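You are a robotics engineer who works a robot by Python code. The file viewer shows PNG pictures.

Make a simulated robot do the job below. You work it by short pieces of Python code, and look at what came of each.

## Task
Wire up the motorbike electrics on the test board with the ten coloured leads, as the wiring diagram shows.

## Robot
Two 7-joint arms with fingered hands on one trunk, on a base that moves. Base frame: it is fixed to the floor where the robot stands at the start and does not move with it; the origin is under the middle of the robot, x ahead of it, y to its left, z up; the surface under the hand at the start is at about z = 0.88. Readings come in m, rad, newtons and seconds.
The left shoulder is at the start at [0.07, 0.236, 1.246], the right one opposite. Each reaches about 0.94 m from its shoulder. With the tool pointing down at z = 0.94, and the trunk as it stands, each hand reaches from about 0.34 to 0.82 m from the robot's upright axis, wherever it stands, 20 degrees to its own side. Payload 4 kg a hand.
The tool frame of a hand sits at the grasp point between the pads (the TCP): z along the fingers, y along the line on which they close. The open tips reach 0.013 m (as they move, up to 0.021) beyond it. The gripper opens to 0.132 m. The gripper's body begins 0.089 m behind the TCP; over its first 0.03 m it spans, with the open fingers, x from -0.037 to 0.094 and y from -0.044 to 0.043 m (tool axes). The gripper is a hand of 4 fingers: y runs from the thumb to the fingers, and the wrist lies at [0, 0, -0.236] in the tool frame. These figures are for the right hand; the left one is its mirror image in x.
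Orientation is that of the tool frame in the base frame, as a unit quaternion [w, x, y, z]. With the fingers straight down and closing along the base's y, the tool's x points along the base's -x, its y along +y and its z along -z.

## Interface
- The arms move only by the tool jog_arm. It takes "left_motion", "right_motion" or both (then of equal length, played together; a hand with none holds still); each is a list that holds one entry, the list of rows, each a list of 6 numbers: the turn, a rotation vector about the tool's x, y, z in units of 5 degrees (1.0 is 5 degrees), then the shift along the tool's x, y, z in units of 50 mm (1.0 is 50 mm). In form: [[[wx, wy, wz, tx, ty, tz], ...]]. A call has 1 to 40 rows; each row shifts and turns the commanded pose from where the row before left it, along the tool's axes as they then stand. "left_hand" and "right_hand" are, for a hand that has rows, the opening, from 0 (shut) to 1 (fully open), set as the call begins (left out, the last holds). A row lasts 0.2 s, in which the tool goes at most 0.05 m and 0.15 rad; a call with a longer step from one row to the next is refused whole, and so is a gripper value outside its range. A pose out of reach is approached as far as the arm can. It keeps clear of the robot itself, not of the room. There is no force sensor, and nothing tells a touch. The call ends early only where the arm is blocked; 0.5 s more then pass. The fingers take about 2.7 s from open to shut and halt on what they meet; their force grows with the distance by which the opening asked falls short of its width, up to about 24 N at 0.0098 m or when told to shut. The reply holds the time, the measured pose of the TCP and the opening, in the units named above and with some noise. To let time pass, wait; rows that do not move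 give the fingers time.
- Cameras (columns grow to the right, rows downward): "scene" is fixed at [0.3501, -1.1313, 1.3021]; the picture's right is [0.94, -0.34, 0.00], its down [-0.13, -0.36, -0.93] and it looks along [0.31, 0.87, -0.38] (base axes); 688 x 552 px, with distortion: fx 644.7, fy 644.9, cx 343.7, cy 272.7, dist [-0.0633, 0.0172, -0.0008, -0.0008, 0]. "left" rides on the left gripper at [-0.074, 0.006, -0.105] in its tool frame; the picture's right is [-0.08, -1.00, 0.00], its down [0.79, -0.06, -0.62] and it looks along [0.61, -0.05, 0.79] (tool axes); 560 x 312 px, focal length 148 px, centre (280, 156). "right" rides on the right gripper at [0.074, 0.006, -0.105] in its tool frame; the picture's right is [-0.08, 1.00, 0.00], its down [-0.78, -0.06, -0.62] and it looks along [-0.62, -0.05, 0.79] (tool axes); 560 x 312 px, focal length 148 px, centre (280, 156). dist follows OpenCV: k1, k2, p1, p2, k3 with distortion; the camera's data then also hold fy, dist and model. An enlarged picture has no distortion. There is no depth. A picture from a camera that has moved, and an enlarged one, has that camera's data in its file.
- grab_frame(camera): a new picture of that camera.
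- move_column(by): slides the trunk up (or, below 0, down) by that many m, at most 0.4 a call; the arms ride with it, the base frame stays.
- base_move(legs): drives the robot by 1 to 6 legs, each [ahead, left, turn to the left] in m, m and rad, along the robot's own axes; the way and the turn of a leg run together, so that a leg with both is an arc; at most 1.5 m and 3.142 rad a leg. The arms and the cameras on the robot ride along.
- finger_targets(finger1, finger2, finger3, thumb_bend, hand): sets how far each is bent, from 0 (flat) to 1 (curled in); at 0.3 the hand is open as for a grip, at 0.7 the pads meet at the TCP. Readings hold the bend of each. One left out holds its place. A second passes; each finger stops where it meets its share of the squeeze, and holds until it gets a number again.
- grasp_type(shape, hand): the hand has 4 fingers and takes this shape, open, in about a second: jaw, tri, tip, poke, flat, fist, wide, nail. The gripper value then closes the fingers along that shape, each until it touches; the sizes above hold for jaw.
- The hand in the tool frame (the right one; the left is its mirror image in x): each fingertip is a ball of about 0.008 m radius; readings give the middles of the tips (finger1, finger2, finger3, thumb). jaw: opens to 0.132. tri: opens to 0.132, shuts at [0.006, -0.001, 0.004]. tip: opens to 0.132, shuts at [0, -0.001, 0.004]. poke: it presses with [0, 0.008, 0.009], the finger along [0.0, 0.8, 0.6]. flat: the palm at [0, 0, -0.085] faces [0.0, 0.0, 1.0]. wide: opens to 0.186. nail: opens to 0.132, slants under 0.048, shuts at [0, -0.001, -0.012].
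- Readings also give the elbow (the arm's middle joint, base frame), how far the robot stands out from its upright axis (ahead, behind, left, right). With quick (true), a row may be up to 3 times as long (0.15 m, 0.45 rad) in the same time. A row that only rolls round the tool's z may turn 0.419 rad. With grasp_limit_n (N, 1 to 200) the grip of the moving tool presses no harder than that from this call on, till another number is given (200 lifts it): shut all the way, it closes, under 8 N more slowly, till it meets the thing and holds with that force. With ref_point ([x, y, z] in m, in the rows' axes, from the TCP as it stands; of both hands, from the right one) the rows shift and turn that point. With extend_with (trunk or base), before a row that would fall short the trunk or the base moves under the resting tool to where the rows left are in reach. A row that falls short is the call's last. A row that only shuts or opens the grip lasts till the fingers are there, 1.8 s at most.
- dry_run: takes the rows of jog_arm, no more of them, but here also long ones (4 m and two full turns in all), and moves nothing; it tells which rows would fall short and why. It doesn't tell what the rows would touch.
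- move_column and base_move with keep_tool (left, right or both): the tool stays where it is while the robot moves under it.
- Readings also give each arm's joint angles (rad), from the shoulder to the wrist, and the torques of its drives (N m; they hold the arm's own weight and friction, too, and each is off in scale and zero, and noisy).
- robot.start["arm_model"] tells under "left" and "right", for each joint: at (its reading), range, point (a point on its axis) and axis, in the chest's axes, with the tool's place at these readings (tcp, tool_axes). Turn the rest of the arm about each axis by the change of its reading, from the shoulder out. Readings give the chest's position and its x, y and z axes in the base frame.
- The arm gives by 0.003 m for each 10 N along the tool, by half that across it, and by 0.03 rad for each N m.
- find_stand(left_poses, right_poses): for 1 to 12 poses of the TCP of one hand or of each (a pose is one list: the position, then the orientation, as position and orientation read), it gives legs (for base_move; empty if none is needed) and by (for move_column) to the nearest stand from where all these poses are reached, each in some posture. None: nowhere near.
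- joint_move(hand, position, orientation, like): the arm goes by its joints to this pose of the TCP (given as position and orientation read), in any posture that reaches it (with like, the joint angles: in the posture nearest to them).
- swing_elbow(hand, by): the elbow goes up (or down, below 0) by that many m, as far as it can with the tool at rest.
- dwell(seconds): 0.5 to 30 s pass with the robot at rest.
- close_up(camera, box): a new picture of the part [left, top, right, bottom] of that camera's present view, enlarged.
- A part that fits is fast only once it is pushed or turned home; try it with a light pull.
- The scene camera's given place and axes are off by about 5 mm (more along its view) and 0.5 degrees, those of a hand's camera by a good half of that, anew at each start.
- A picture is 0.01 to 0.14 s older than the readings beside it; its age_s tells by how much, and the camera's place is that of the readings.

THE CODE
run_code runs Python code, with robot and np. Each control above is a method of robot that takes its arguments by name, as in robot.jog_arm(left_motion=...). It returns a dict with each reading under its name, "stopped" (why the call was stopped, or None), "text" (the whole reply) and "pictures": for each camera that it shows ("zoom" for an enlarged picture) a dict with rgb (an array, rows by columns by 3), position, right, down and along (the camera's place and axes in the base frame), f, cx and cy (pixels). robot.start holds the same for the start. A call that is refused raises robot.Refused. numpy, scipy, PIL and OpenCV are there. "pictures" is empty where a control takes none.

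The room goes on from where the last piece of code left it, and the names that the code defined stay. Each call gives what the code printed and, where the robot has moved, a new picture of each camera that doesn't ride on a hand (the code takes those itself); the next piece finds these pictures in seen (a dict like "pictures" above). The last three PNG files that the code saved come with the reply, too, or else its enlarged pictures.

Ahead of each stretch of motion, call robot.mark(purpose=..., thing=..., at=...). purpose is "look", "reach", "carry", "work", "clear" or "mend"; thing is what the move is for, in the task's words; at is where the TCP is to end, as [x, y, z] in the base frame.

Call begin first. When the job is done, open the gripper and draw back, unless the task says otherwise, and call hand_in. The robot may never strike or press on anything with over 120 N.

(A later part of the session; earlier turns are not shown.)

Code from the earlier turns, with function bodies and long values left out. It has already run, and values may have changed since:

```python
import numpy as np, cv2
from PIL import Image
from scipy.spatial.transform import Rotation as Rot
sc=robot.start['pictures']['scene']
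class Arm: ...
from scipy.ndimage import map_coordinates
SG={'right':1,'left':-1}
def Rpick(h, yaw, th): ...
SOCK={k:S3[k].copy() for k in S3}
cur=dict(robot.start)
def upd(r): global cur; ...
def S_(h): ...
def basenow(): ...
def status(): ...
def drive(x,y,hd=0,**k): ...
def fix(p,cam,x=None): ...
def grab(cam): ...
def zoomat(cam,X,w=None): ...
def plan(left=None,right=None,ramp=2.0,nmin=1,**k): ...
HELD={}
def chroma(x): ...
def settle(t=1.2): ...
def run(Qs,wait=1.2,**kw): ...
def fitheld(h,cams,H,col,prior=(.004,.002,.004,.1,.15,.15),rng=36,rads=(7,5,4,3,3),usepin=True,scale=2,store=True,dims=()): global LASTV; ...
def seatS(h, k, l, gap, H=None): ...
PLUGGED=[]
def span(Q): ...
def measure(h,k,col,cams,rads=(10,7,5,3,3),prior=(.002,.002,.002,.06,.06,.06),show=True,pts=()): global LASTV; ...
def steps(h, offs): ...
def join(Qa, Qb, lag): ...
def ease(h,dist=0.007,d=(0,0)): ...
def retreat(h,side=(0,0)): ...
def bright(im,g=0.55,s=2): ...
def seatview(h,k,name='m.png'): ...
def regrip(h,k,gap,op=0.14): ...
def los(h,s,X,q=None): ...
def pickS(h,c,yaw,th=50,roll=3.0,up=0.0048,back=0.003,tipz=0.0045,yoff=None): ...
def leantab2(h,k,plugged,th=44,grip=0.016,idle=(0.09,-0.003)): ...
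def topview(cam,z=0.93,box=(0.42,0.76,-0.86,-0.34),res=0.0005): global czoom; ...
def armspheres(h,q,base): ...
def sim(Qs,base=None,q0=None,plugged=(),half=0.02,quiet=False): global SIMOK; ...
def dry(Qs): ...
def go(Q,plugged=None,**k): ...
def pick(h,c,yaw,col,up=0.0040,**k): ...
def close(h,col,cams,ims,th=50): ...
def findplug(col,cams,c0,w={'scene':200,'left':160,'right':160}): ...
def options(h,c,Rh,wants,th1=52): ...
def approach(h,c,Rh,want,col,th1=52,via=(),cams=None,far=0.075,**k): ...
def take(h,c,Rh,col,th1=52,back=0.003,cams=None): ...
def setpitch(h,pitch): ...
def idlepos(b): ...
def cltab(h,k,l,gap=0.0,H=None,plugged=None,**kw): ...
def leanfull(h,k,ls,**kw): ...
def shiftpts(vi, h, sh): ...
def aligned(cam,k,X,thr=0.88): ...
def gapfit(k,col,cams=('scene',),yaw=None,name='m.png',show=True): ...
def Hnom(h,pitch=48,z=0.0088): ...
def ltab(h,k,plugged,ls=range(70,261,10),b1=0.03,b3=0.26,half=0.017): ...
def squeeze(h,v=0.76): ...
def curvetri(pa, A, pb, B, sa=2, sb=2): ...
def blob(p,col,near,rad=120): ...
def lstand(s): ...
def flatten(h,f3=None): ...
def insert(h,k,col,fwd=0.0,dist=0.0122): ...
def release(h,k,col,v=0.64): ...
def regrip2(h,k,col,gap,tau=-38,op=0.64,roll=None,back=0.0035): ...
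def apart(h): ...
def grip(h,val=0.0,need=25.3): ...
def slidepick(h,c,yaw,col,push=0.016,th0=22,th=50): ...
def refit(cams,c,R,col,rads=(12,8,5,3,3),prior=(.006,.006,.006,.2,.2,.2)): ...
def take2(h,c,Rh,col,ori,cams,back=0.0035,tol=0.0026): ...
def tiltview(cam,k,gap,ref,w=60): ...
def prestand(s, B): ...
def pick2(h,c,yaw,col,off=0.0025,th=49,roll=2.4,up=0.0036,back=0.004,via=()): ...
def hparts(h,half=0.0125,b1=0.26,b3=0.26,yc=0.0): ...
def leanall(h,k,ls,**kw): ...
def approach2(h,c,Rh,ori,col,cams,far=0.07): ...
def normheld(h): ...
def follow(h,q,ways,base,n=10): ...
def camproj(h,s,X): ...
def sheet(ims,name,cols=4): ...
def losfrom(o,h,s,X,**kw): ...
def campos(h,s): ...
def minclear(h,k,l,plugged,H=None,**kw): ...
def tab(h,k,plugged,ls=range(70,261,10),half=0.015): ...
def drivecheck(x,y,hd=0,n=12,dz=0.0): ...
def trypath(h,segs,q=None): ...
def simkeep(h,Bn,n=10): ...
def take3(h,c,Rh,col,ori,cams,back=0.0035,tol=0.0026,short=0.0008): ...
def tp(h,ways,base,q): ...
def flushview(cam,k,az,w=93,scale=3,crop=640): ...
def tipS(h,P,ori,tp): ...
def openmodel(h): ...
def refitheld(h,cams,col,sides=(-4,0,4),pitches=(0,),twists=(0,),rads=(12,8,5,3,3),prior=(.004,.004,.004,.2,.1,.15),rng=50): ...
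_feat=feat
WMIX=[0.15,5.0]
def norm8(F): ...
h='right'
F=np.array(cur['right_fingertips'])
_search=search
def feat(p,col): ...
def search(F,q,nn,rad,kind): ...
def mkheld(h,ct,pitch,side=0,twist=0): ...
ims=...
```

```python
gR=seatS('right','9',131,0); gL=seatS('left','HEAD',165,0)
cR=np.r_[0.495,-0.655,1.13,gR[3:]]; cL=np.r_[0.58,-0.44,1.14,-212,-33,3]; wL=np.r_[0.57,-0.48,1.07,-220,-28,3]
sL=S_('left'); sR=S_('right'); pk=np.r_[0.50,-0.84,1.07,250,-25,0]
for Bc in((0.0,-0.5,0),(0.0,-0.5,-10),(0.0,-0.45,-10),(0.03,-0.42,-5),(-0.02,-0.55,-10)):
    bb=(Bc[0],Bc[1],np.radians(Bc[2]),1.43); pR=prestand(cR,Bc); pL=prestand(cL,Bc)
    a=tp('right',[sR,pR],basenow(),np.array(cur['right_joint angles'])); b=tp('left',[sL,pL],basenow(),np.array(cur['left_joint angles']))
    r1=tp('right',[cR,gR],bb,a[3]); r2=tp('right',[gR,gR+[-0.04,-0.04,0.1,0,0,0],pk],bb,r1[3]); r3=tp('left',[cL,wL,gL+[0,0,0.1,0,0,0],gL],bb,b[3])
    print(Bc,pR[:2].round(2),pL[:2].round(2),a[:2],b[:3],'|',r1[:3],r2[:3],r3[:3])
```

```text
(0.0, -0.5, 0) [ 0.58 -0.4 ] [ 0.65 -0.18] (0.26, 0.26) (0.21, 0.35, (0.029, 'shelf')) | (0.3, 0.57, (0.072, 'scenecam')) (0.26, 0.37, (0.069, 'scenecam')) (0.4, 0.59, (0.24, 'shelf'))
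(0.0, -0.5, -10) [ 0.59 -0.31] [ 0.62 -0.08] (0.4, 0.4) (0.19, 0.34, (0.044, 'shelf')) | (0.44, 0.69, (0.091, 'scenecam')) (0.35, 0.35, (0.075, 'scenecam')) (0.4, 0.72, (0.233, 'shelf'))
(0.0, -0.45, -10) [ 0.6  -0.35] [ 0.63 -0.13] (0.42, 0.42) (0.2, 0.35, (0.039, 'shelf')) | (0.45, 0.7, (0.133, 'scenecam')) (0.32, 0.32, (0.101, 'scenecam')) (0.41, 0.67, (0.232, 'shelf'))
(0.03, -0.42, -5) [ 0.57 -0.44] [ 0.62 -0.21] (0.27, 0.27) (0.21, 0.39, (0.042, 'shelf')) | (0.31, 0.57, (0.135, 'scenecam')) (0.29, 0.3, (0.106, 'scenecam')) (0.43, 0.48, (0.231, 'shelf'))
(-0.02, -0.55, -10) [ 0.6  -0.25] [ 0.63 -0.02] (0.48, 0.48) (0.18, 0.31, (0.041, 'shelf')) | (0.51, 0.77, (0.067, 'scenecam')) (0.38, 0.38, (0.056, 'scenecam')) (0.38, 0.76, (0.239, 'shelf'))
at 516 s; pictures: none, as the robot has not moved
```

```python
B=(0.0,-0.47,-10); pR=prestand(cR,B); pL=prestand(cL,B); print(pR,pL)
wl=np.r_[0.625,-0.125,1.215,-112,14,1]; wr=sR+[-0.03,-0.07,0.07,-8,0,-2]
Q=plan(left=[wl,pL],right=[wr,pR],v=0.04,rnd=1.0,ramp=2.5); span(Q)
robot.mark(purpose='carry',thing='white lead',at=[float(x) for x in gR[:3]])
sim(Q,plugged=PLUGGED); dry(Q)
```

```text
[  0.5979  -0.3356   1.13   243.6991 -35.9984   0.618 ] [   0.627    -0.1062    1.14   -197.6641  -33.        3.    ]
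span [0.35 0.34 0.33 0.3  0.28 0.26 0.24 0.23 0.21 0.2  0.19 0.19 0.18 0.18 0.18 0.18 0.18 0.19 0.2  0.21 0.22 0.22 0.23]
left rows 22 joint margin min 0.18 end 0.42 | hand 0.075 shelf at 0 | arm 0.070 shelf at 5 q [ 1.83  0.8  -1.98  2.09 -0.87 -0.35  0.79]
right rows 22 joint margin min 0.42 end 0.42 | hand 0.012 mat at 0 | arm 0.147 diag at 0 q [ 1.36  0.95 -1.46  2.1  -0.95 -0.18  0.  ]
arm-arm 0.046 at 13, end 0.091
dry ok
at 516 s; pictures: scene
```

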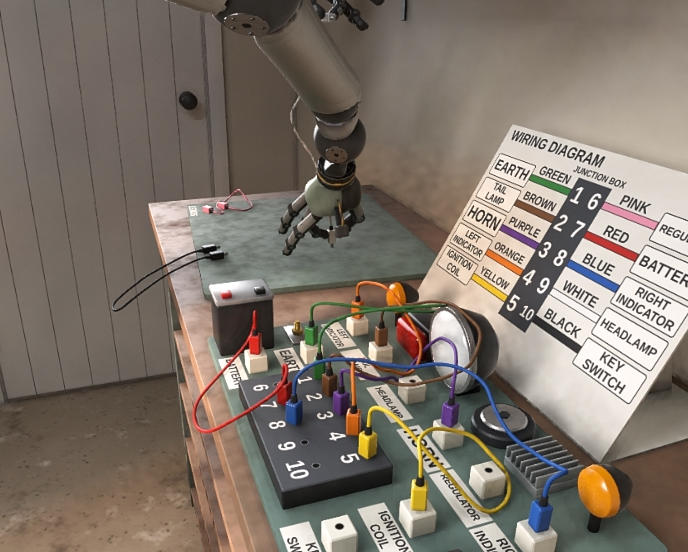

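```python
r=run(Q,wait=0.2); drivecheck(*B)
ims=[bright(grab(k)['rgb'],0.8,1) for k in('left','right')]; sheet(ims,'t.png',2)
```

```text
left at [   0.6289   -0.1062    1.1384 -197.8899  -33.1626    3.0575] err mm [ 1.9  0.  -1.6] deg [-0.23 -0.16  0.06] settled [ 1.7  0.2 -0.9] open 0.0115 t 521.5
right at [  0.5995  -0.3377   1.1304 243.9258 -35.9875   0.2771] err mm [ 1.6 -2.1  0.4] deg [ 0.23  0.01 -0.34] settled [ 0.2 -0.8  0. ] open 0.0165 t 521.5
[('left', (0.149, 'bat', 0.75)), ('right', (0.131, 'bat', 0.17))]
at 522 s; pictures: scene, t.png
```

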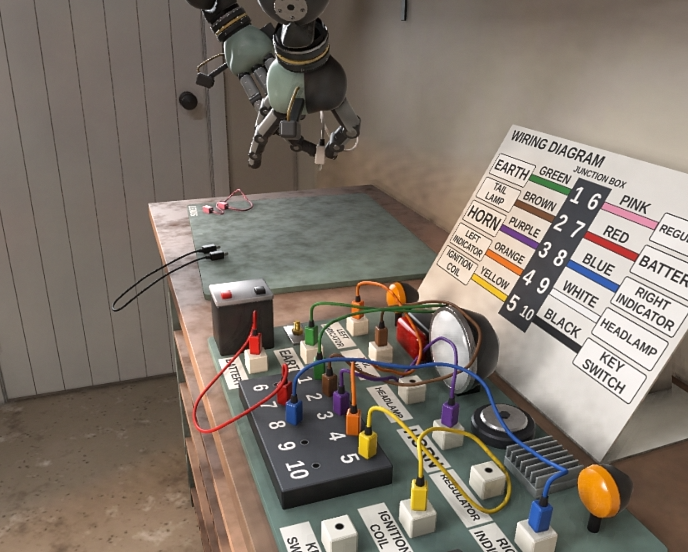

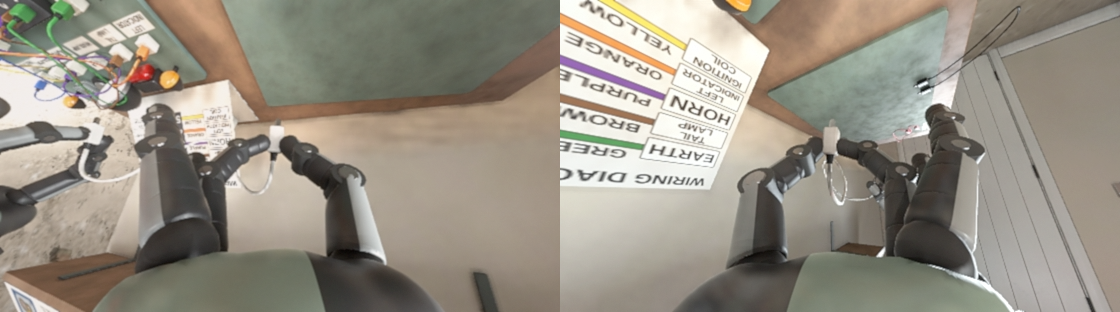

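```python
r=drive(*B); print(r.get('stopped')); settle(0.6); status(); print(np.array(cur['right_fingertips'])[[1,3]],cur['right_bend'],cur['left_bend'])
ims=fitheld('right',('right','scene','left'),HELD['right'],'white',rng=0,rads=(10,6,4,3,3),prior=(.003,.003,.003,.1,.08,.08)); normheld('right')
ims+=fitheld('left',('left',),HELD['left'],'white',rng=0,rads=(6,4,3,3),prior=(.002,.002,.002,.1,.04,.08)); normheld('left'); sheet(ims,'t.png',4)
```

```text
None
t 523.7 base [-0.0006, -0.4689, -0.181] chest [0.0016, -0.4697, 1.4313]
left [   0.5858   -0.4365    1.1388 -212.4353  -33.1597    3.1303] open 0.0115 q [ 1.98  0.76 -2.18  2.11 -0.73 -0.32  0.83]
right [  0.4989  -0.6538   1.1299 229.2546 -35.7953   0.2571] open 0.0165 q [ 1.69  0.93 -1.88  2.11 -0.73 -0.12  0.07]
[[ 0.0001  0.005   0.0011]
 [ 0.0001 -0.0187  0.0031]] [0.26, 0.72, 0.27, 0.64] [0.15, 0.66, 0.26, 0.7]
white right c [ 0.5038 -0.6553  1.1238] axis [-0.1011  0.0047 -0.9949] | in tool mm [ 1.9 -4.7  6.2] pitch 50.6 side 4.8 offs [[0.0, 0.2, 0.5], [0.6, 0.1, 0.2]] e 0.64 []
white left c [ 0.587  -0.4432  1.1313] axis [-0.0665  0.0576 -0.9961] | in tool mm [-0.3  4.5  9. ] pitch 51.8 side -3.2 offs [] e 0.61 []
at 524 s; pictures: scene, t.png
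```

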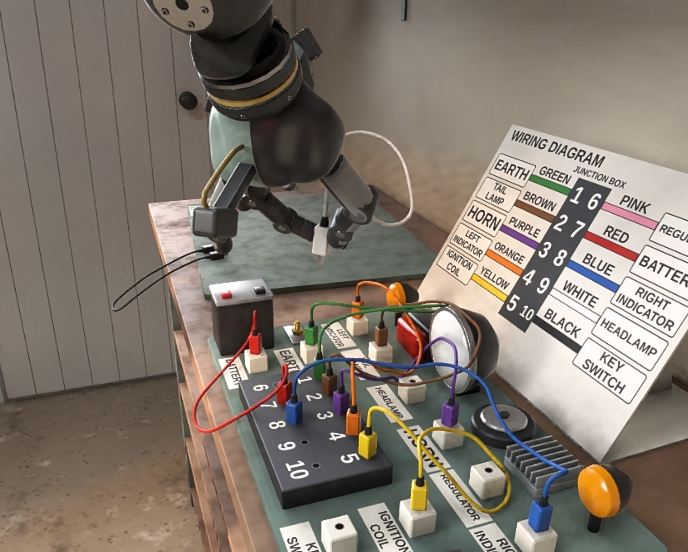

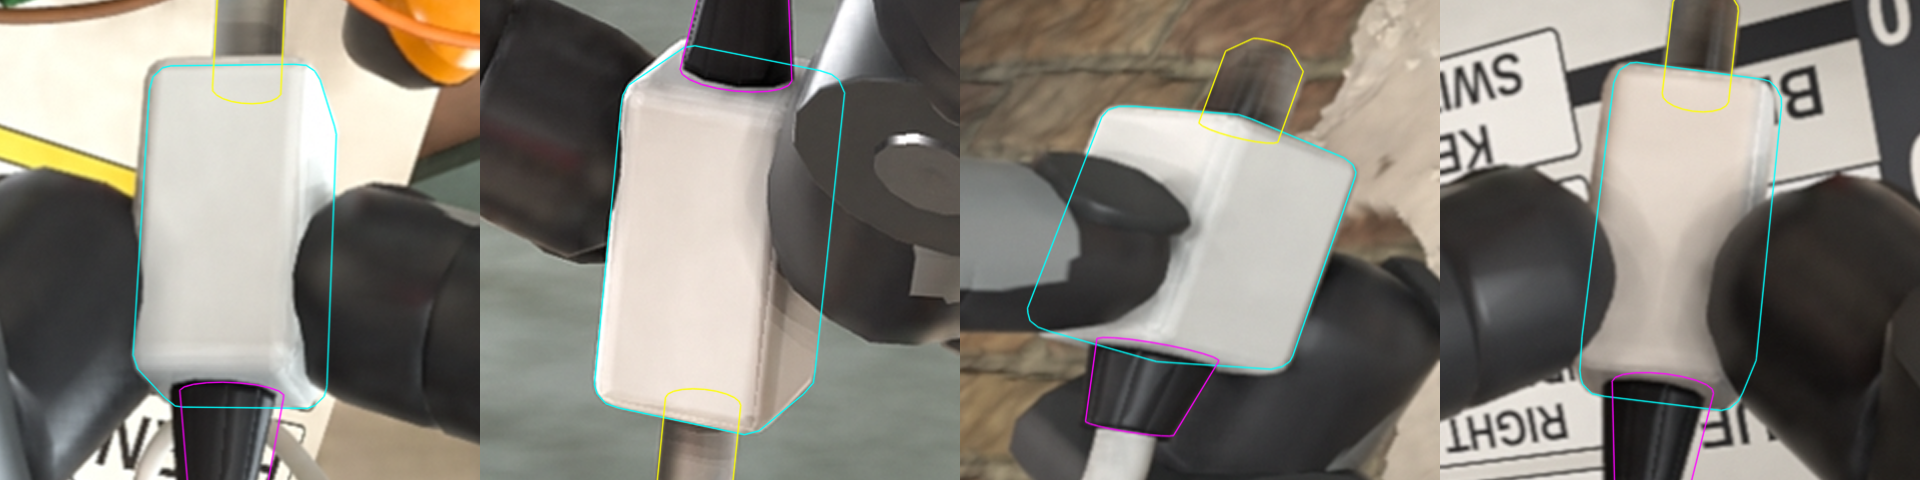

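```python
for b1 in(0.27,0.03):
    leanall('right','9',range(115,151,5),b1=b1,b3=0.26,half=0.0125,yc=-0.0065)
for l in(125,130): print(seatS('right','9',l,0),cltab('right','9',l,b1=0.03,yc=-0.0065))
hov=seatS('right','9',128,0.018)
for s in([0.57,-0.48,1.07,-220,-28,3],[0.575,-0.49,1.07,-225,-22,3],[0.60,-0.50,1.08,-235,-20,3]):
    s=np.array(s,float); print(s,camproj('left',s,SOCK['9']+[0,0,0.015]),losfrom(campos('left',s),'right',hov,SOCK['9']+[0,0,0.01],b1=0.03))
print('scene',losfrom(np.array(sc['position']),'right',hov,SOCK['9']+[0,0,0.004],b1=0.03),losfrom(np.array(sc['position']),'right',hov,SOCK['9']+[0,0,0.02],b1=0.03))
```

```text
r 9 115 f2 15p8 th 10p5
r 9 120 f2 15p8 th 11p5 f1 18board
r 9 125 f2 14p8 th 12p5 f1 16board
r 9 130 f2 12p8 th 14p5 f1 13board f3 17jb
r 9 135 f2 11p8 th 16p5 f1 10board f3 15jb
r 9 140 f2 9p8 th 19p5 f1 8board f3 15jb
r 9 145 f2 7p8 f1 6board f3 14p7
r 9 150 f2 6p8 f1 6board f3 8p7
r 9 115 f2 15p8 th 10p5
r 9 120 f2 15p8 th 11p5
r 9 125 f2 14p8 th 12p5
r 9 130 f2 12p8 th 14p5 f3 17jb
r 9 135 f2 11p8 th 16p5 f3 15jb
r 9 140 f2 9p8 th 19p5 f3 15jb
r 9 145 f2 7p8 f3 14p7
r 9 150 f2 6p8 f3 8p7
[  0.4841  -0.6404   0.9345 235.9918 -39.2375   6.1603] {'f2': (np.float64(0.00555834022796043), 'jb'), 'th': (np.float64(0.006802452165004311), 'jb'), 'f1': (np.float64(0.038104588065760746), 'bench'), 'f3': (np.float64(0.02044142100941103), 'jb'), 'body': (np.float64(0.06338632046528543), 'board')}
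[  0.4842  -0.6399   0.9345 230.9918 -39.2375   6.1603] {'f2': (np.float64(0.00555834022796043), 'jb'), 'th': (np.float64(0.006802452165004311), 'jb'), 'f1': (np.float64(0.03591569552772921), 'bench'), 'f3': (np.float64(0.017410128125224498), 'jb'), 'body': (np.float64(0.0655528065576995), 'jb')}
[   0.57   -0.48    1.07 -220.    -28.      3.  ] [170.  69. 306.] 0.007
[   0.575   -0.49     1.07  -225.     -22.       3.   ] [181.  82. 308.] 0.007
[   0.6    -0.5     1.08 -235.    -20.      3.  ] [184.  85. 321.] 0.009
scene 0.014 0.003
at 524 s; pictures: none, as the robot has not moved
```

```python
hov=seatS('right','9',127,0.018); robot.mark(purpose='carry',thing='white plug to socket 9',at=[float(x) for x in hov[:3]])
wL=np.r_[0.575,-0.485,1.075,-220,-27,3]
Q=plan(right=[hov+[0,-0.004,0.07,0,0,0],hov],left=[wL],v=0.03,rnd=0.8,ramp=2.5); span(Q)
if go(Q,wait=0.9):
    measure('right','9','white',('right','scene','left'),rads=(10,7,5,3,3),prior=(.003,.003,.003,.06,.06,.06))
```

```text
span [0.23 0.23 0.22 0.22 0.21 0.21 0.21 0.21 0.21 0.21]
left rows 9 joint margin min 0.43 end 0.56 | hand 0.112 p7 at 9 | arm 0.220 bat at 9 q [ 1.59  0.67 -1.84  1.9  -0.91 -0.32  0.61]
right rows 9 joint margin min 0.42 end 0.62 | hand 0.012 p8 at 9 | arm 0.120 scenecam at 6 q [ 1.08  0.87 -1.76  1.89 -0.37 -0.34 -0.45]
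arm-arm 0.087 at 3, end 0.105
dry ok
left at [   0.5746   -0.4868    1.0756 -219.9489  -27.2036    2.9614] err mm [-0.4 -1.8  0.6] deg [ 0.05 -0.2  -0.04] settled [-0.1  0.3 -1.2] open 0.0115 t 527.0
right at [  0.4837  -0.6406   0.9541 233.8048 -39.4027   6.0691] err mm [-0.4 -0.4  1.6] deg [-0.19 -0.17 -0.09] settled [0.7 0.2 0.4] open 0.0165 t 527.0
   right hole 0.98 [ 0.  -0.1 -0.1]
   scene hole 0.96 [ 0.  0. -0.]
   left no hole 0.49
right 9 tip-hole mm [-0.9 -1.2  9.1] axis [-0.024 -0.015 -1.   ] gap 18.9 | in tool [ 2.6 -5.   6.5] pitch 48.9 side 5.2 e 0.66
at 527 s; pictures: scene, m.png
```

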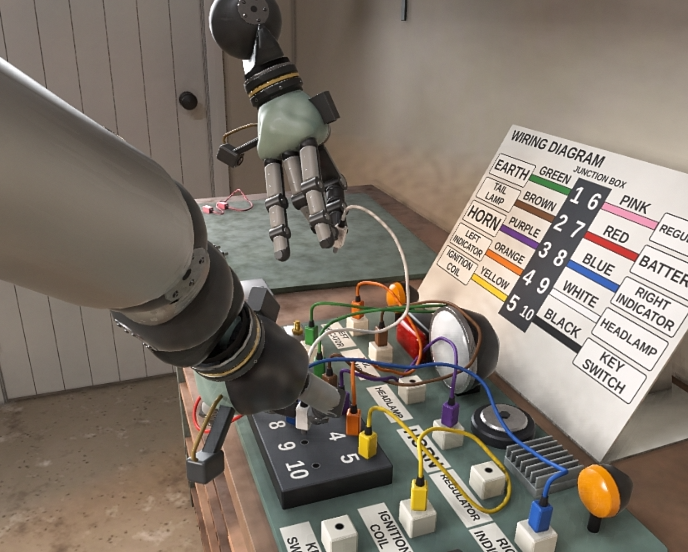

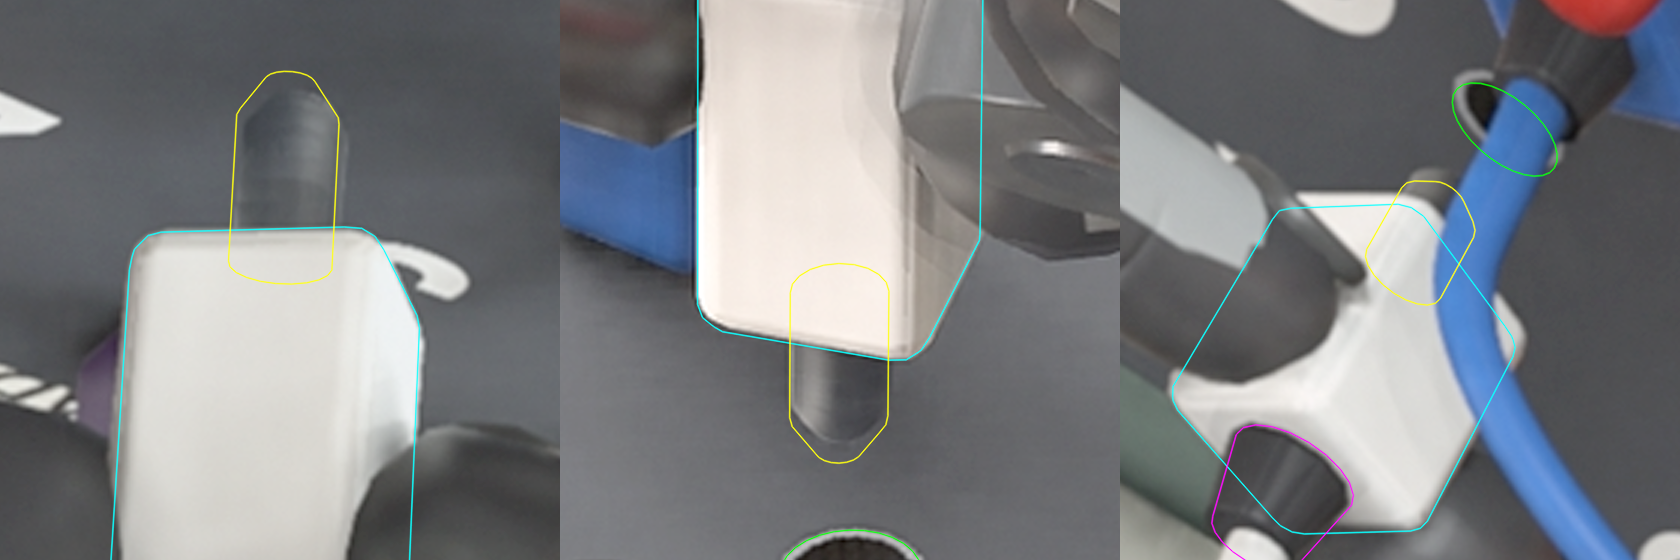

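```python
normheld('right'); insert('right','9','white',fwd=0.0003,dist=0.0132)
ims=measure('right','9','white',('right','scene'),rads=(10,7,5,3,3),prior=(.003,.003,.003,.06,.06,.06))
```

```text
right at [  0.4842  -0.6419   0.9422 234.2571 -41.1194   6.9431] err mm [ 0.2 -2.1  0.8] deg [-0.05 -0.21  0.11] settled [-0.8 -0.6  1.2] open 0.0158 t 528.2
force [-2.6 -1.  -2.2]
tip-hole [ 0.3 -2.  -2.6]
right at [  0.4839  -0.6391   0.9327 234.3642 -41.4122   6.9934] err mm [-0.4  2.6  3.7] deg [ 0.11 -0.29  0.05] settled [-0.5  0.3  0.2] open 0.0161 t 529.5
force [  1.4   1.9 -14.9] dz -9.5
   right no hole 0.42
   scene no hole 0.45
right 9 tip-hole mm [  0.1   1.2 -11.4] axis [-0.043  0.011 -0.999] gap -1.6 | in tool [ 1.6 -5.7  6.6] pitch 47.2 side 7.5 e 0.45
at 530 s; pictures: scene, t.png, m.png
```

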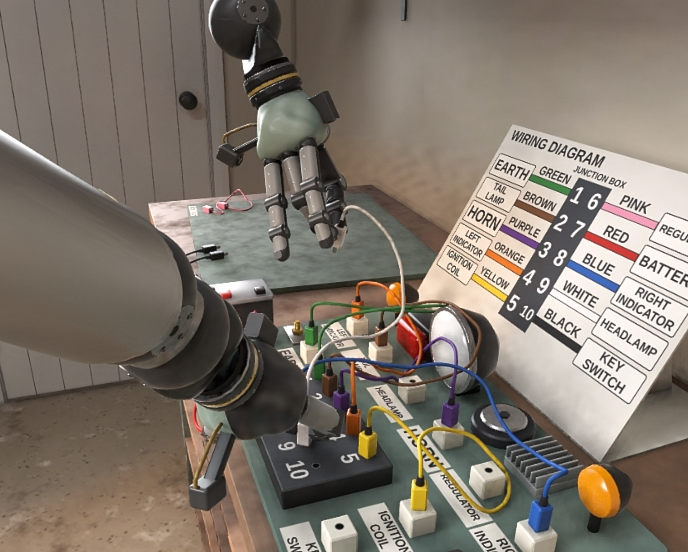

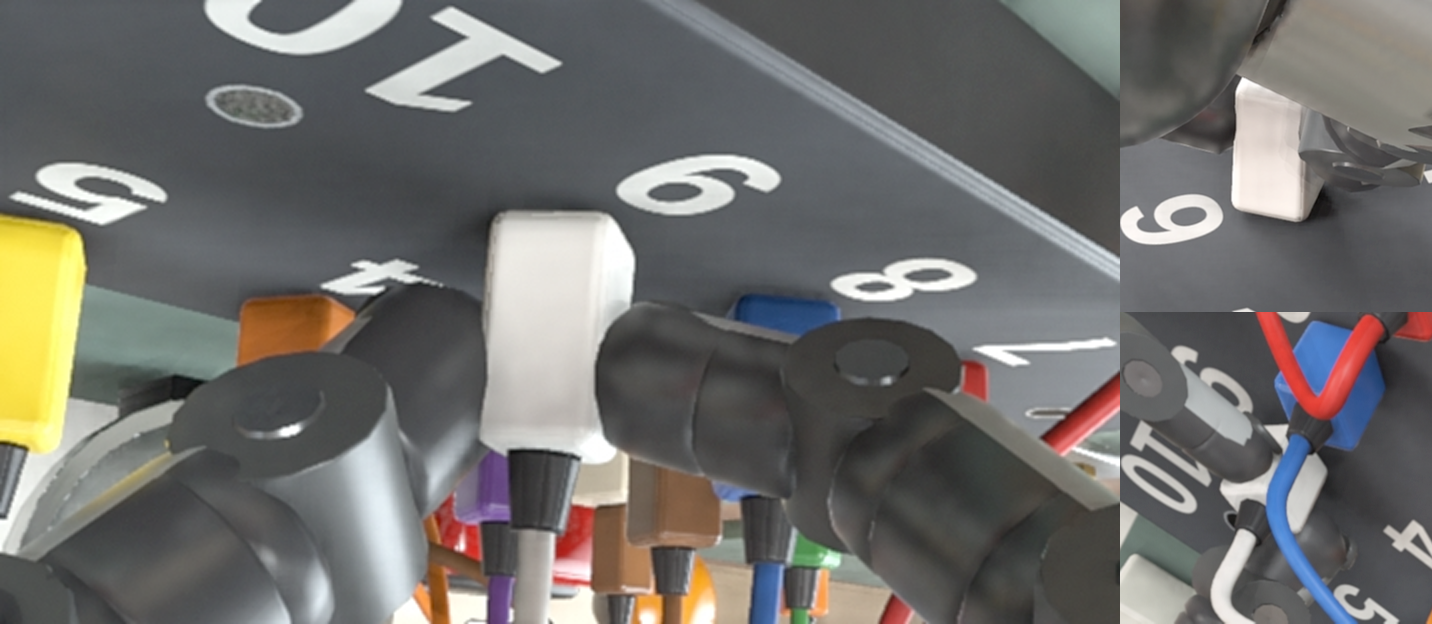

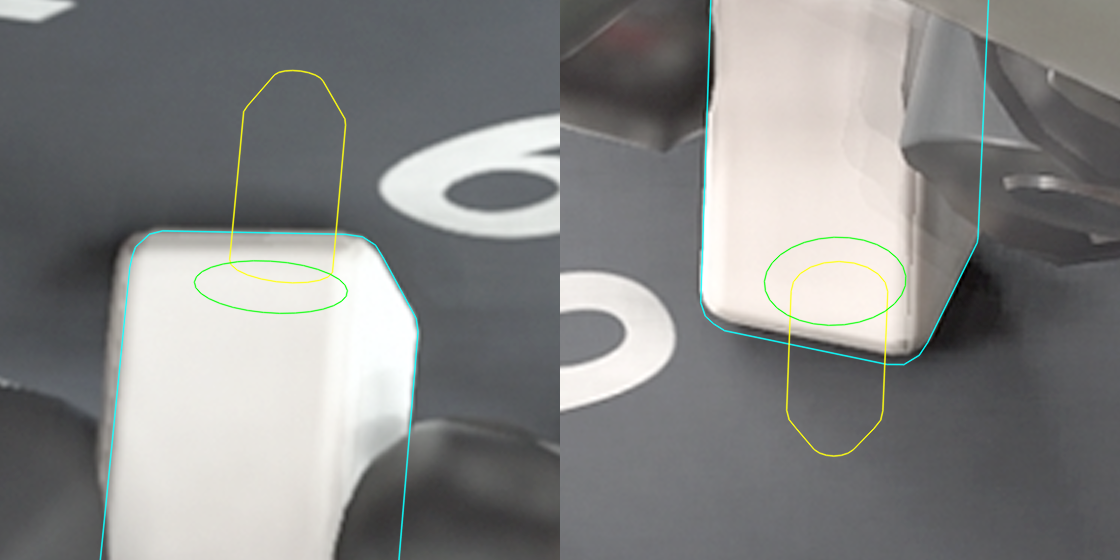

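```python
ease('right',0.008); Image.fromarray(bright(zoomat('scene',SOCK['9']+[0,0,0.012],60)['rgb'],0.8,1)).save('t.png'); release('right','9','white')
X=SOCK['HEAD']+[0,0,0.008]; o=np.array(sc['position'])
for l in(160,165,170,175):
    hv=seatS('left','HEAD',l,0.018); print(l,'scene',[losfrom(o,'left',hv,SOCK['HEAD']+[0,0,z],b1=0.03,b3=0.03) for z in(0.0,0.008,0.018)])
hovL=seatS('left','HEAD',165,0.018)
for s in([0.50,-0.84,1.07,250,-25,0],[0.62,-0.80,1.06,270,-30,0],[0.68,-0.78,1.06,285,-30,0],[0.70,-0.76,1.08,295,-25,0],[0.42,-0.80,1.04,225,-30,0],[0.37,-0.76,1.02,215,-30,0]):
    s=np.array(s,float); r_=tp('right',[S_('right'),s],basenow(),np.array(cur['right_joint angles'])); print(s,r_[:3],los('right',s,X,r_[3]),camproj('right',s,X),[losfrom(campos('right',s),'left',hovL,SOCK['HEAD']+[0,0,z],b1=0.03,b3=0.03) for z in(0,0.008,0.018)])
```

```text
right at [  0.4839  -0.6396   0.9338 234.2705 -40.8767   6.7104] err mm [ 0.  -0.5 -6.9] deg [-0.09  0.54 -0.28] settled [-1.1 -0.6 -0.8] open 0.016 t 530.3
force [0.2 0.5 1.1] dz 1.1
right [0.26, 0.65, 0.27, 0.64]
160 scene [0.013, 0.009, 0.002]
165 scene [0.01, 0.009, 0.001]
170 scene [0.003, 0.007, 0.001]
175 scene [-0.003, 0.002, 0.0]
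[  0.5   -0.84   1.07 250.   -25.     0.  ] (0.48, 0.48, (0.102, 'scenecam')) -0.008 [274. 156. 458.] [0.007, 0.01, 0.003]
[  0.62  -0.8    1.06 270.   -30.     0.  ] (0.37, 0.37, (0.11, 'scenecam')) 0.005 [278. 138. 390.] [0.005, 0.002, 0.002]
[  0.68  -0.78   1.06 285.   -30.     0.  ] (-0.05, -0.05, (0.113, 'scenecam')) 0.057 [280. 135. 377.] [0.019, 0.012, 0.004]
[  0.7   -0.76   1.08 295.   -25.     0.  ] (-0.06, -0.06, (0.086, 'shelf')) 0.081 [276. 134. 377.] [0.017, 0.011, 0.004]
[  0.42  -0.8    1.04 225.   -30.     0.  ] (0.42, 0.42, (0.123, 'scenecam')) 0.054 [288. 156. 459.] [0.005, 0.001, -0.004]
[  0.37  -0.76   1.02 215.   -30.     0.  ] (0.21, 0.21, (0.124, 'scenecam')) 0.121 [286. 164. 464.] [0.021, 0.014, 0.005]
at 532 s; pictures: scene, t.png
```

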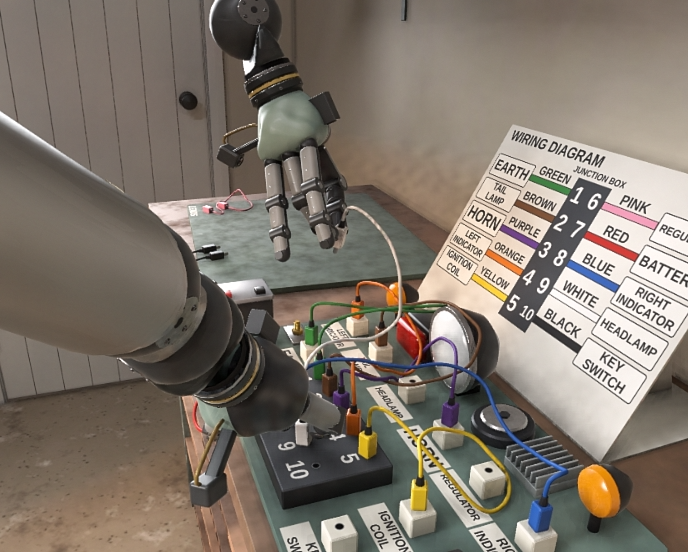

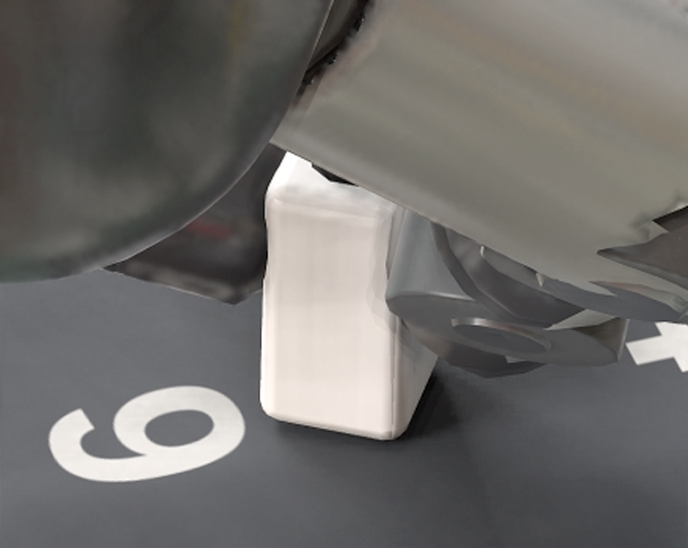

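```python
rt=retreat('right'); pk=np.r_[0.39,-0.77,1.035,218,-30,0]
Qa=plan(right=rt[:2]+[pk],v=0.035,rnd=0.7,ramp=2.5)
up=hovL+[-0.004,0.012,0.10,0,0,0]
Qb=plan(left=[up],v=0.015,w=0.08,ramp=2.5)
Q=join(Qa,Qb,2); robot.mark(purpose='carry',thing='white plug to HEADLAMP',at=[float(x) for x in hovL[:3]])
if go(Q,plugged=PLUGGED[:-1],wait=0.3):
    upd(robot.finger_targets(finger1=0.03,finger3=0.03,hand='left')); print(cur['left_bend'],apart('left'))
    PA=zoomat('right',SOCK['HEAD']+[0,0,0.07],110); PB=zoomat('scene',SOCK['HEAD']+[-0.02,-0.0,0.07],220)
    Image.fromarray(bright(PA['rgb'],0.8,2)).save('t.png'); Image.fromarray(bright(PB['rgb'],0.7,2)).save('u.png'); Image.fromarray(bright(grab('left')['rgb'],0.8,2)).save('m.png')
```

```text
left rows 12 joint margin min 0.44 end 0.44 | hand 0.055 head at 12 | arm 0.205 bat at 9 q [ 1.44  0.35 -1.77  1.67 -1.03 -0.75  1.15]
right rows 12 joint margin min 0.26 end 0.26 | hand 0.010 p8 at 0 | arm 0.118 scenecam at 0 q [ 1.19  1.33 -1.63  2.25 -0.74 -0.3  -0.14]
arm-arm 0.108 at 0, end 0.188
dry ok
right at [  0.3894  -0.7705   1.036  218.2336 -29.9064   0.0739] err mm [-0.6 -0.5  1. ] deg [0.23 0.09 0.07] settled [-0.7  0.5  0.2] open 0.0852 t 534.4
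left at [   0.6259   -0.5559    1.0513 -190.6489  -37.8544    4.0942] err mm [-0.6  1.6 -2.6] deg [-0.28  0.3   0.02] settled [-0.2  1.2 -0.5] open 0.0115 t 534.4
[0.03, 0.66, 0.04, 0.7] 24.113066996962456
at 535 s; pictures: scene, t.png, u.png, m.png
```

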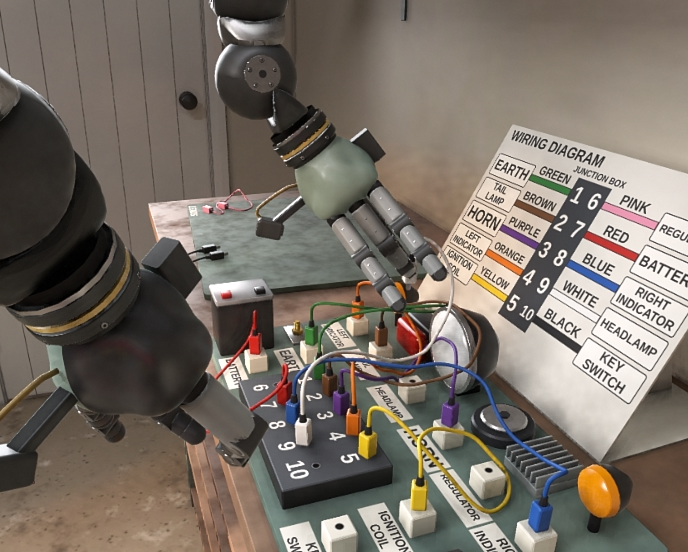

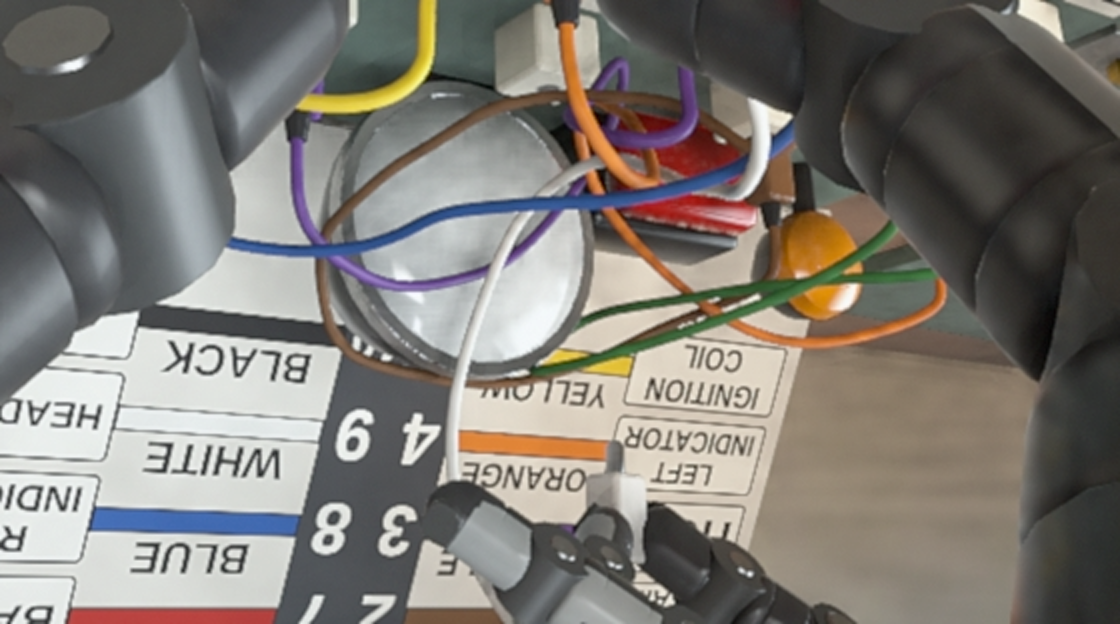

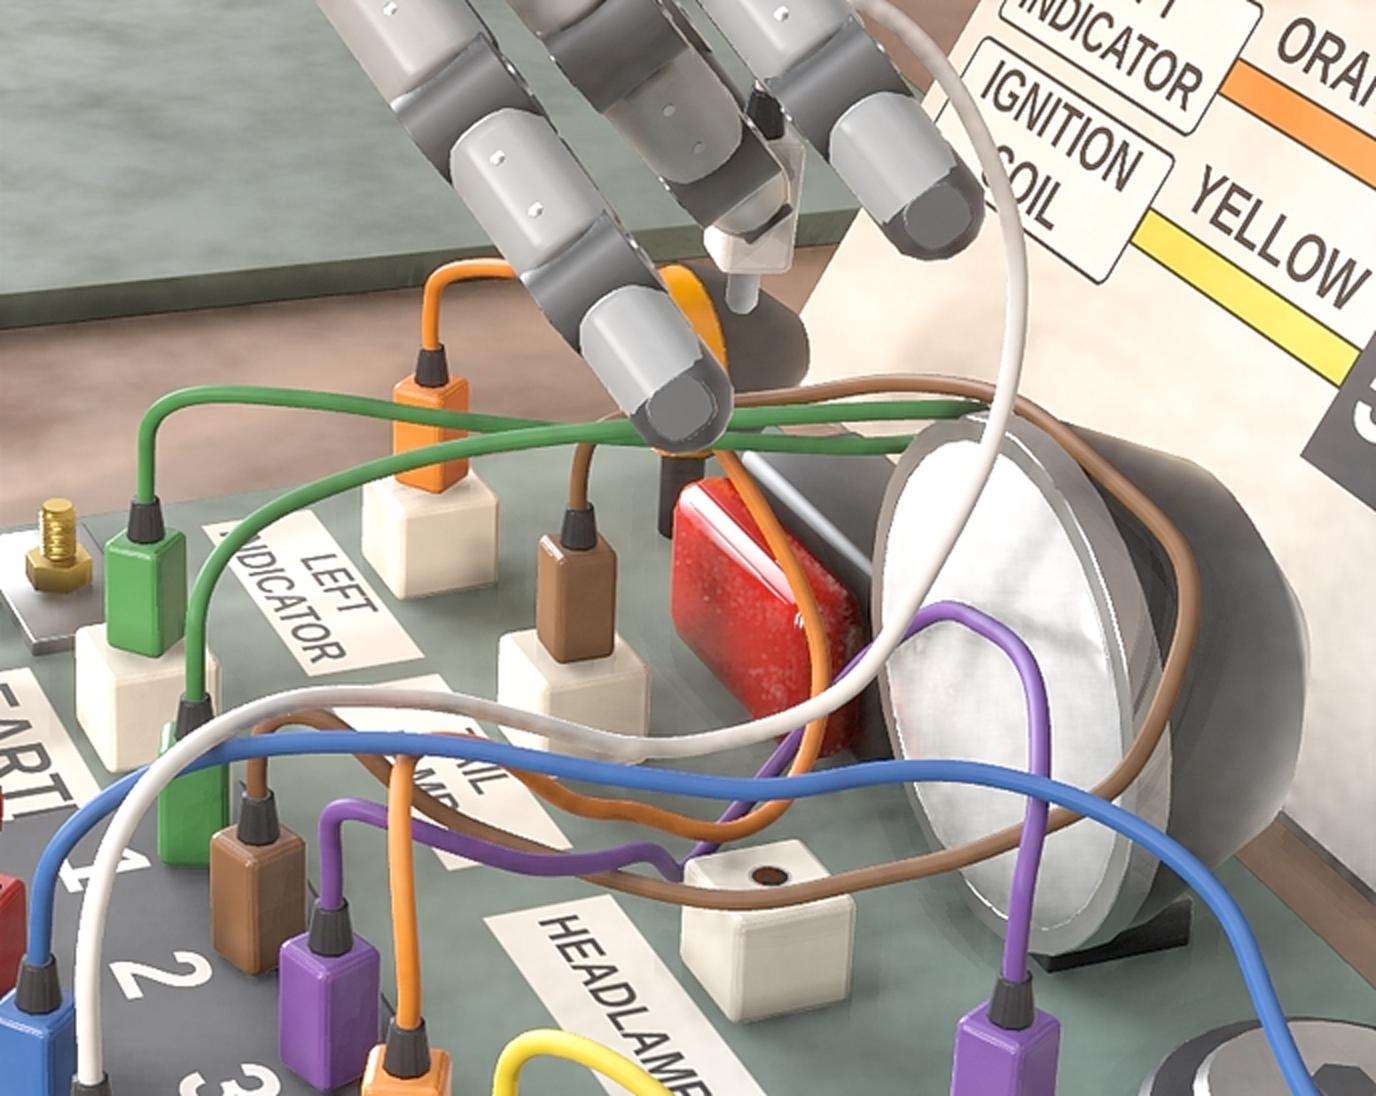

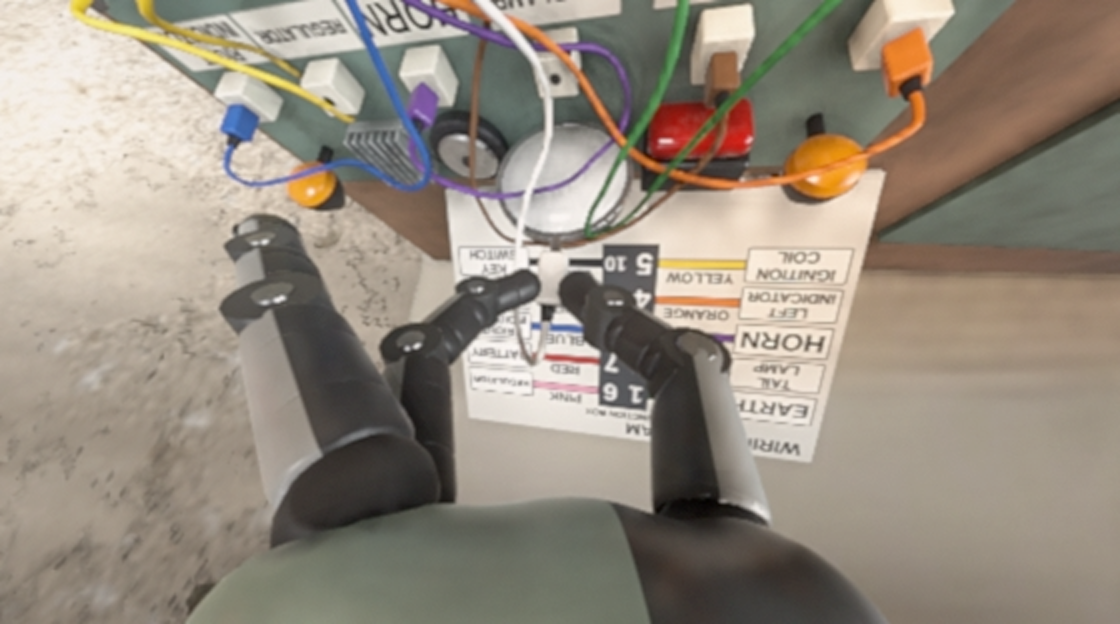

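```python
PL_=grab('left'); PL_=fix(PL_,'left') if 'f' in PL_ and not PL_.get('fixed') else PL_
Wb=[(90,1080),(95,920),(130,810),(200,740),(300,700),(420,693),(520,722),(620,748),(720,742),(820,705),(890,640),(950,540),(1000,420),(1015,300),(995,170),(940,60),(870,5)]
curvetri(PA,[(760,140),(735,192),(620,160),(560,180),(520,225),(490,290),(465,360),(452,450)],PB,Wb)
pl=zoomat('left',SOCK['HEAD']+[0,0,0.04],200); Image.fromarray(bright(pl['rgb'],0.8,2)).save('t.png')
ims=fitheld('left',('left','scene','right'),HELD['left'],'white',rng=0,rads=(8,6,4,3,3),prior=(.003,.003,.003,.1,.06,.08)); normheld('left'); sheet(ims,'m.png',3)
```

```text
(760, 140) [([0.5045, -0.6195, 0.984], [148.0, 792.0]), ([0.5811, -0.541, 0.9454], [427.0, 695.0]), ([0.842, -0.274, 0.8137], [963.0, 509.0])]
(735, 192) [([0.5358, -0.5977, 0.9827], [294.0, 702.0]), ([0.8272, -0.3113, 0.8535], [991.0, 442.0])]
(620, 160) [([0.4807, -0.6779, 1.006], [105.0, 888.0]), ([0.5999, -0.5777, 0.9519], [603.0, 744.0]), ([0.6874, -0.5044, 0.9119], [854.0, 673.0])]
(560, 180) [([0.4741, -0.6962, 1.0143], [97.0, 915.0]), ([0.6173, -0.586, 0.9537], [716.0, 742.0]), ([0.6248, -0.5802, 0.9506], [740.0, 735.0])]
(520, 225) [([0.472, -0.7062, 1.0236], [102.0, 897.0]), ([0.5778, -0.6295, 0.9841], [611.0, 746.0]), ([0.647, -0.5792, 0.9582], [854.0, 673.0])]
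(490, 290) [([0.4728, -0.7115, 1.0343], [119.0, 844.0]), ([0.5469, -0.6602, 1.0111], [507.0, 718.0]), ([0.6561, -0.5849, 0.9767], [922.0, 587.0])]
(465, 360) [([0.4785, -0.7125, 1.0437], [164.0, 776.0]), ([0.5188, -0.6857, 1.0336], [389.0, 695.0]), ([0.6604, -0.5916, 0.9978], [971.0, 490.0])]
(452, 450) [([0.6628, -0.5958, 1.0233], [1007.0, 365.0])]
white left c [ 0.6307 -0.5626  1.0441] axis [-0.0583  0.035  -0.9977] | in tool mm [-0.2  3.7  9.8] pitch 48.3 side -4.4 offs [[0.0, 0.1, 0.2], [0.2, -0.2, 0.3]] e 0.64 []
at 535 s; pictures: t.png, m.png
```

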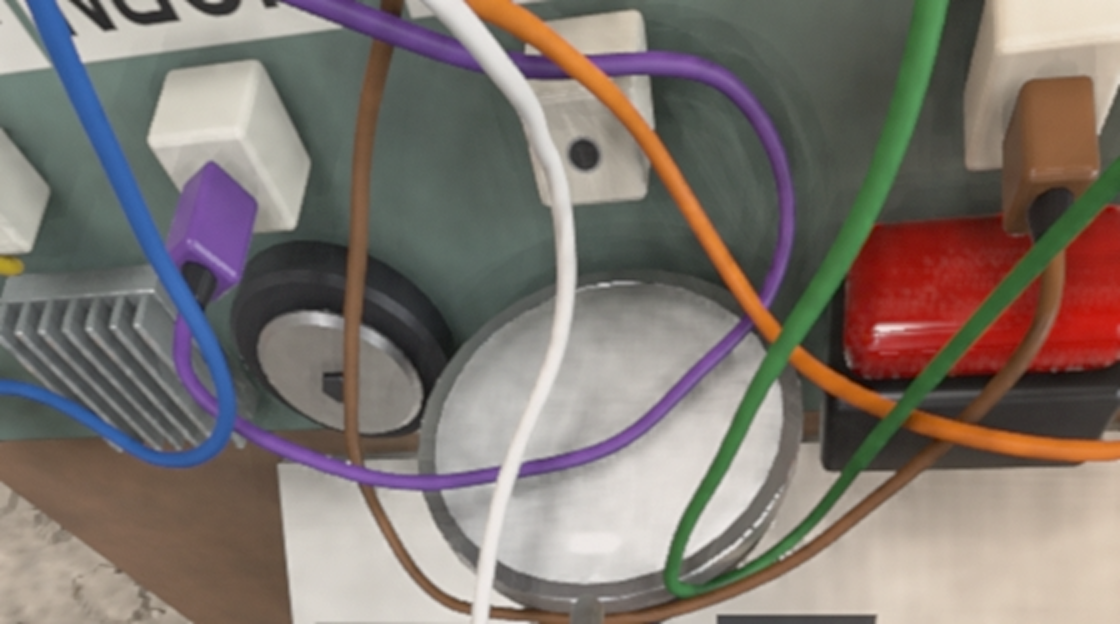

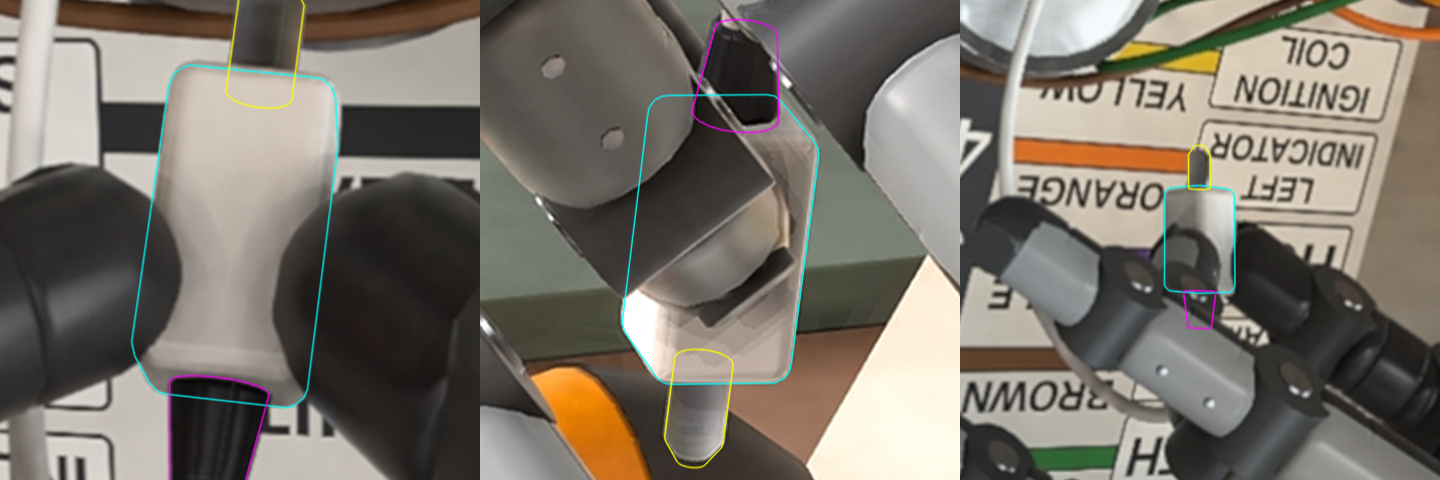

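```python
hovL=seatS('left','HEAD',165,0.018); print(hovL)
mid=hovL+[-0.002,0.016,0.040,0,0,0]
if go(plan(left=[mid],v=0.018,ramp=2.0),wait=0.5):
    PA=zoomat('left',SOCK['HEAD']+[0,0,0.03],200); PB=zoomat('scene',SOCK['HEAD']+[-0.01,-0.0,0.04],170)
    Image.fromarray(bright(PA['rgb'],0.8,2)).save('t.png'); Image.fromarray(bright(PB['rgb'],0.7,2)).save('u.png')
```

```text
[   0.6301   -0.5693    0.9541 -196.5764  -41.535     5.8735]
left rows 6 joint margin min 0.52 end 0.58 | hand 0.024 head at 6 | arm 0.136 bat at 6 q [ 1.4   0.41 -1.99  1.66 -0.56 -0.75  0.83]
arm-arm 0.189 at 0, end 0.201
dry ok
left at [   0.6285   -0.5529    0.9952 -196.4983  -41.6501    5.7232] err mm [0.4 0.4 1.1] deg [ 0.08 -0.12 -0.15] settled [ 0.4  0.7 -1.1] open 0.0975 t 537.2
at 537 s; pictures: scene, t.png, u.png
```

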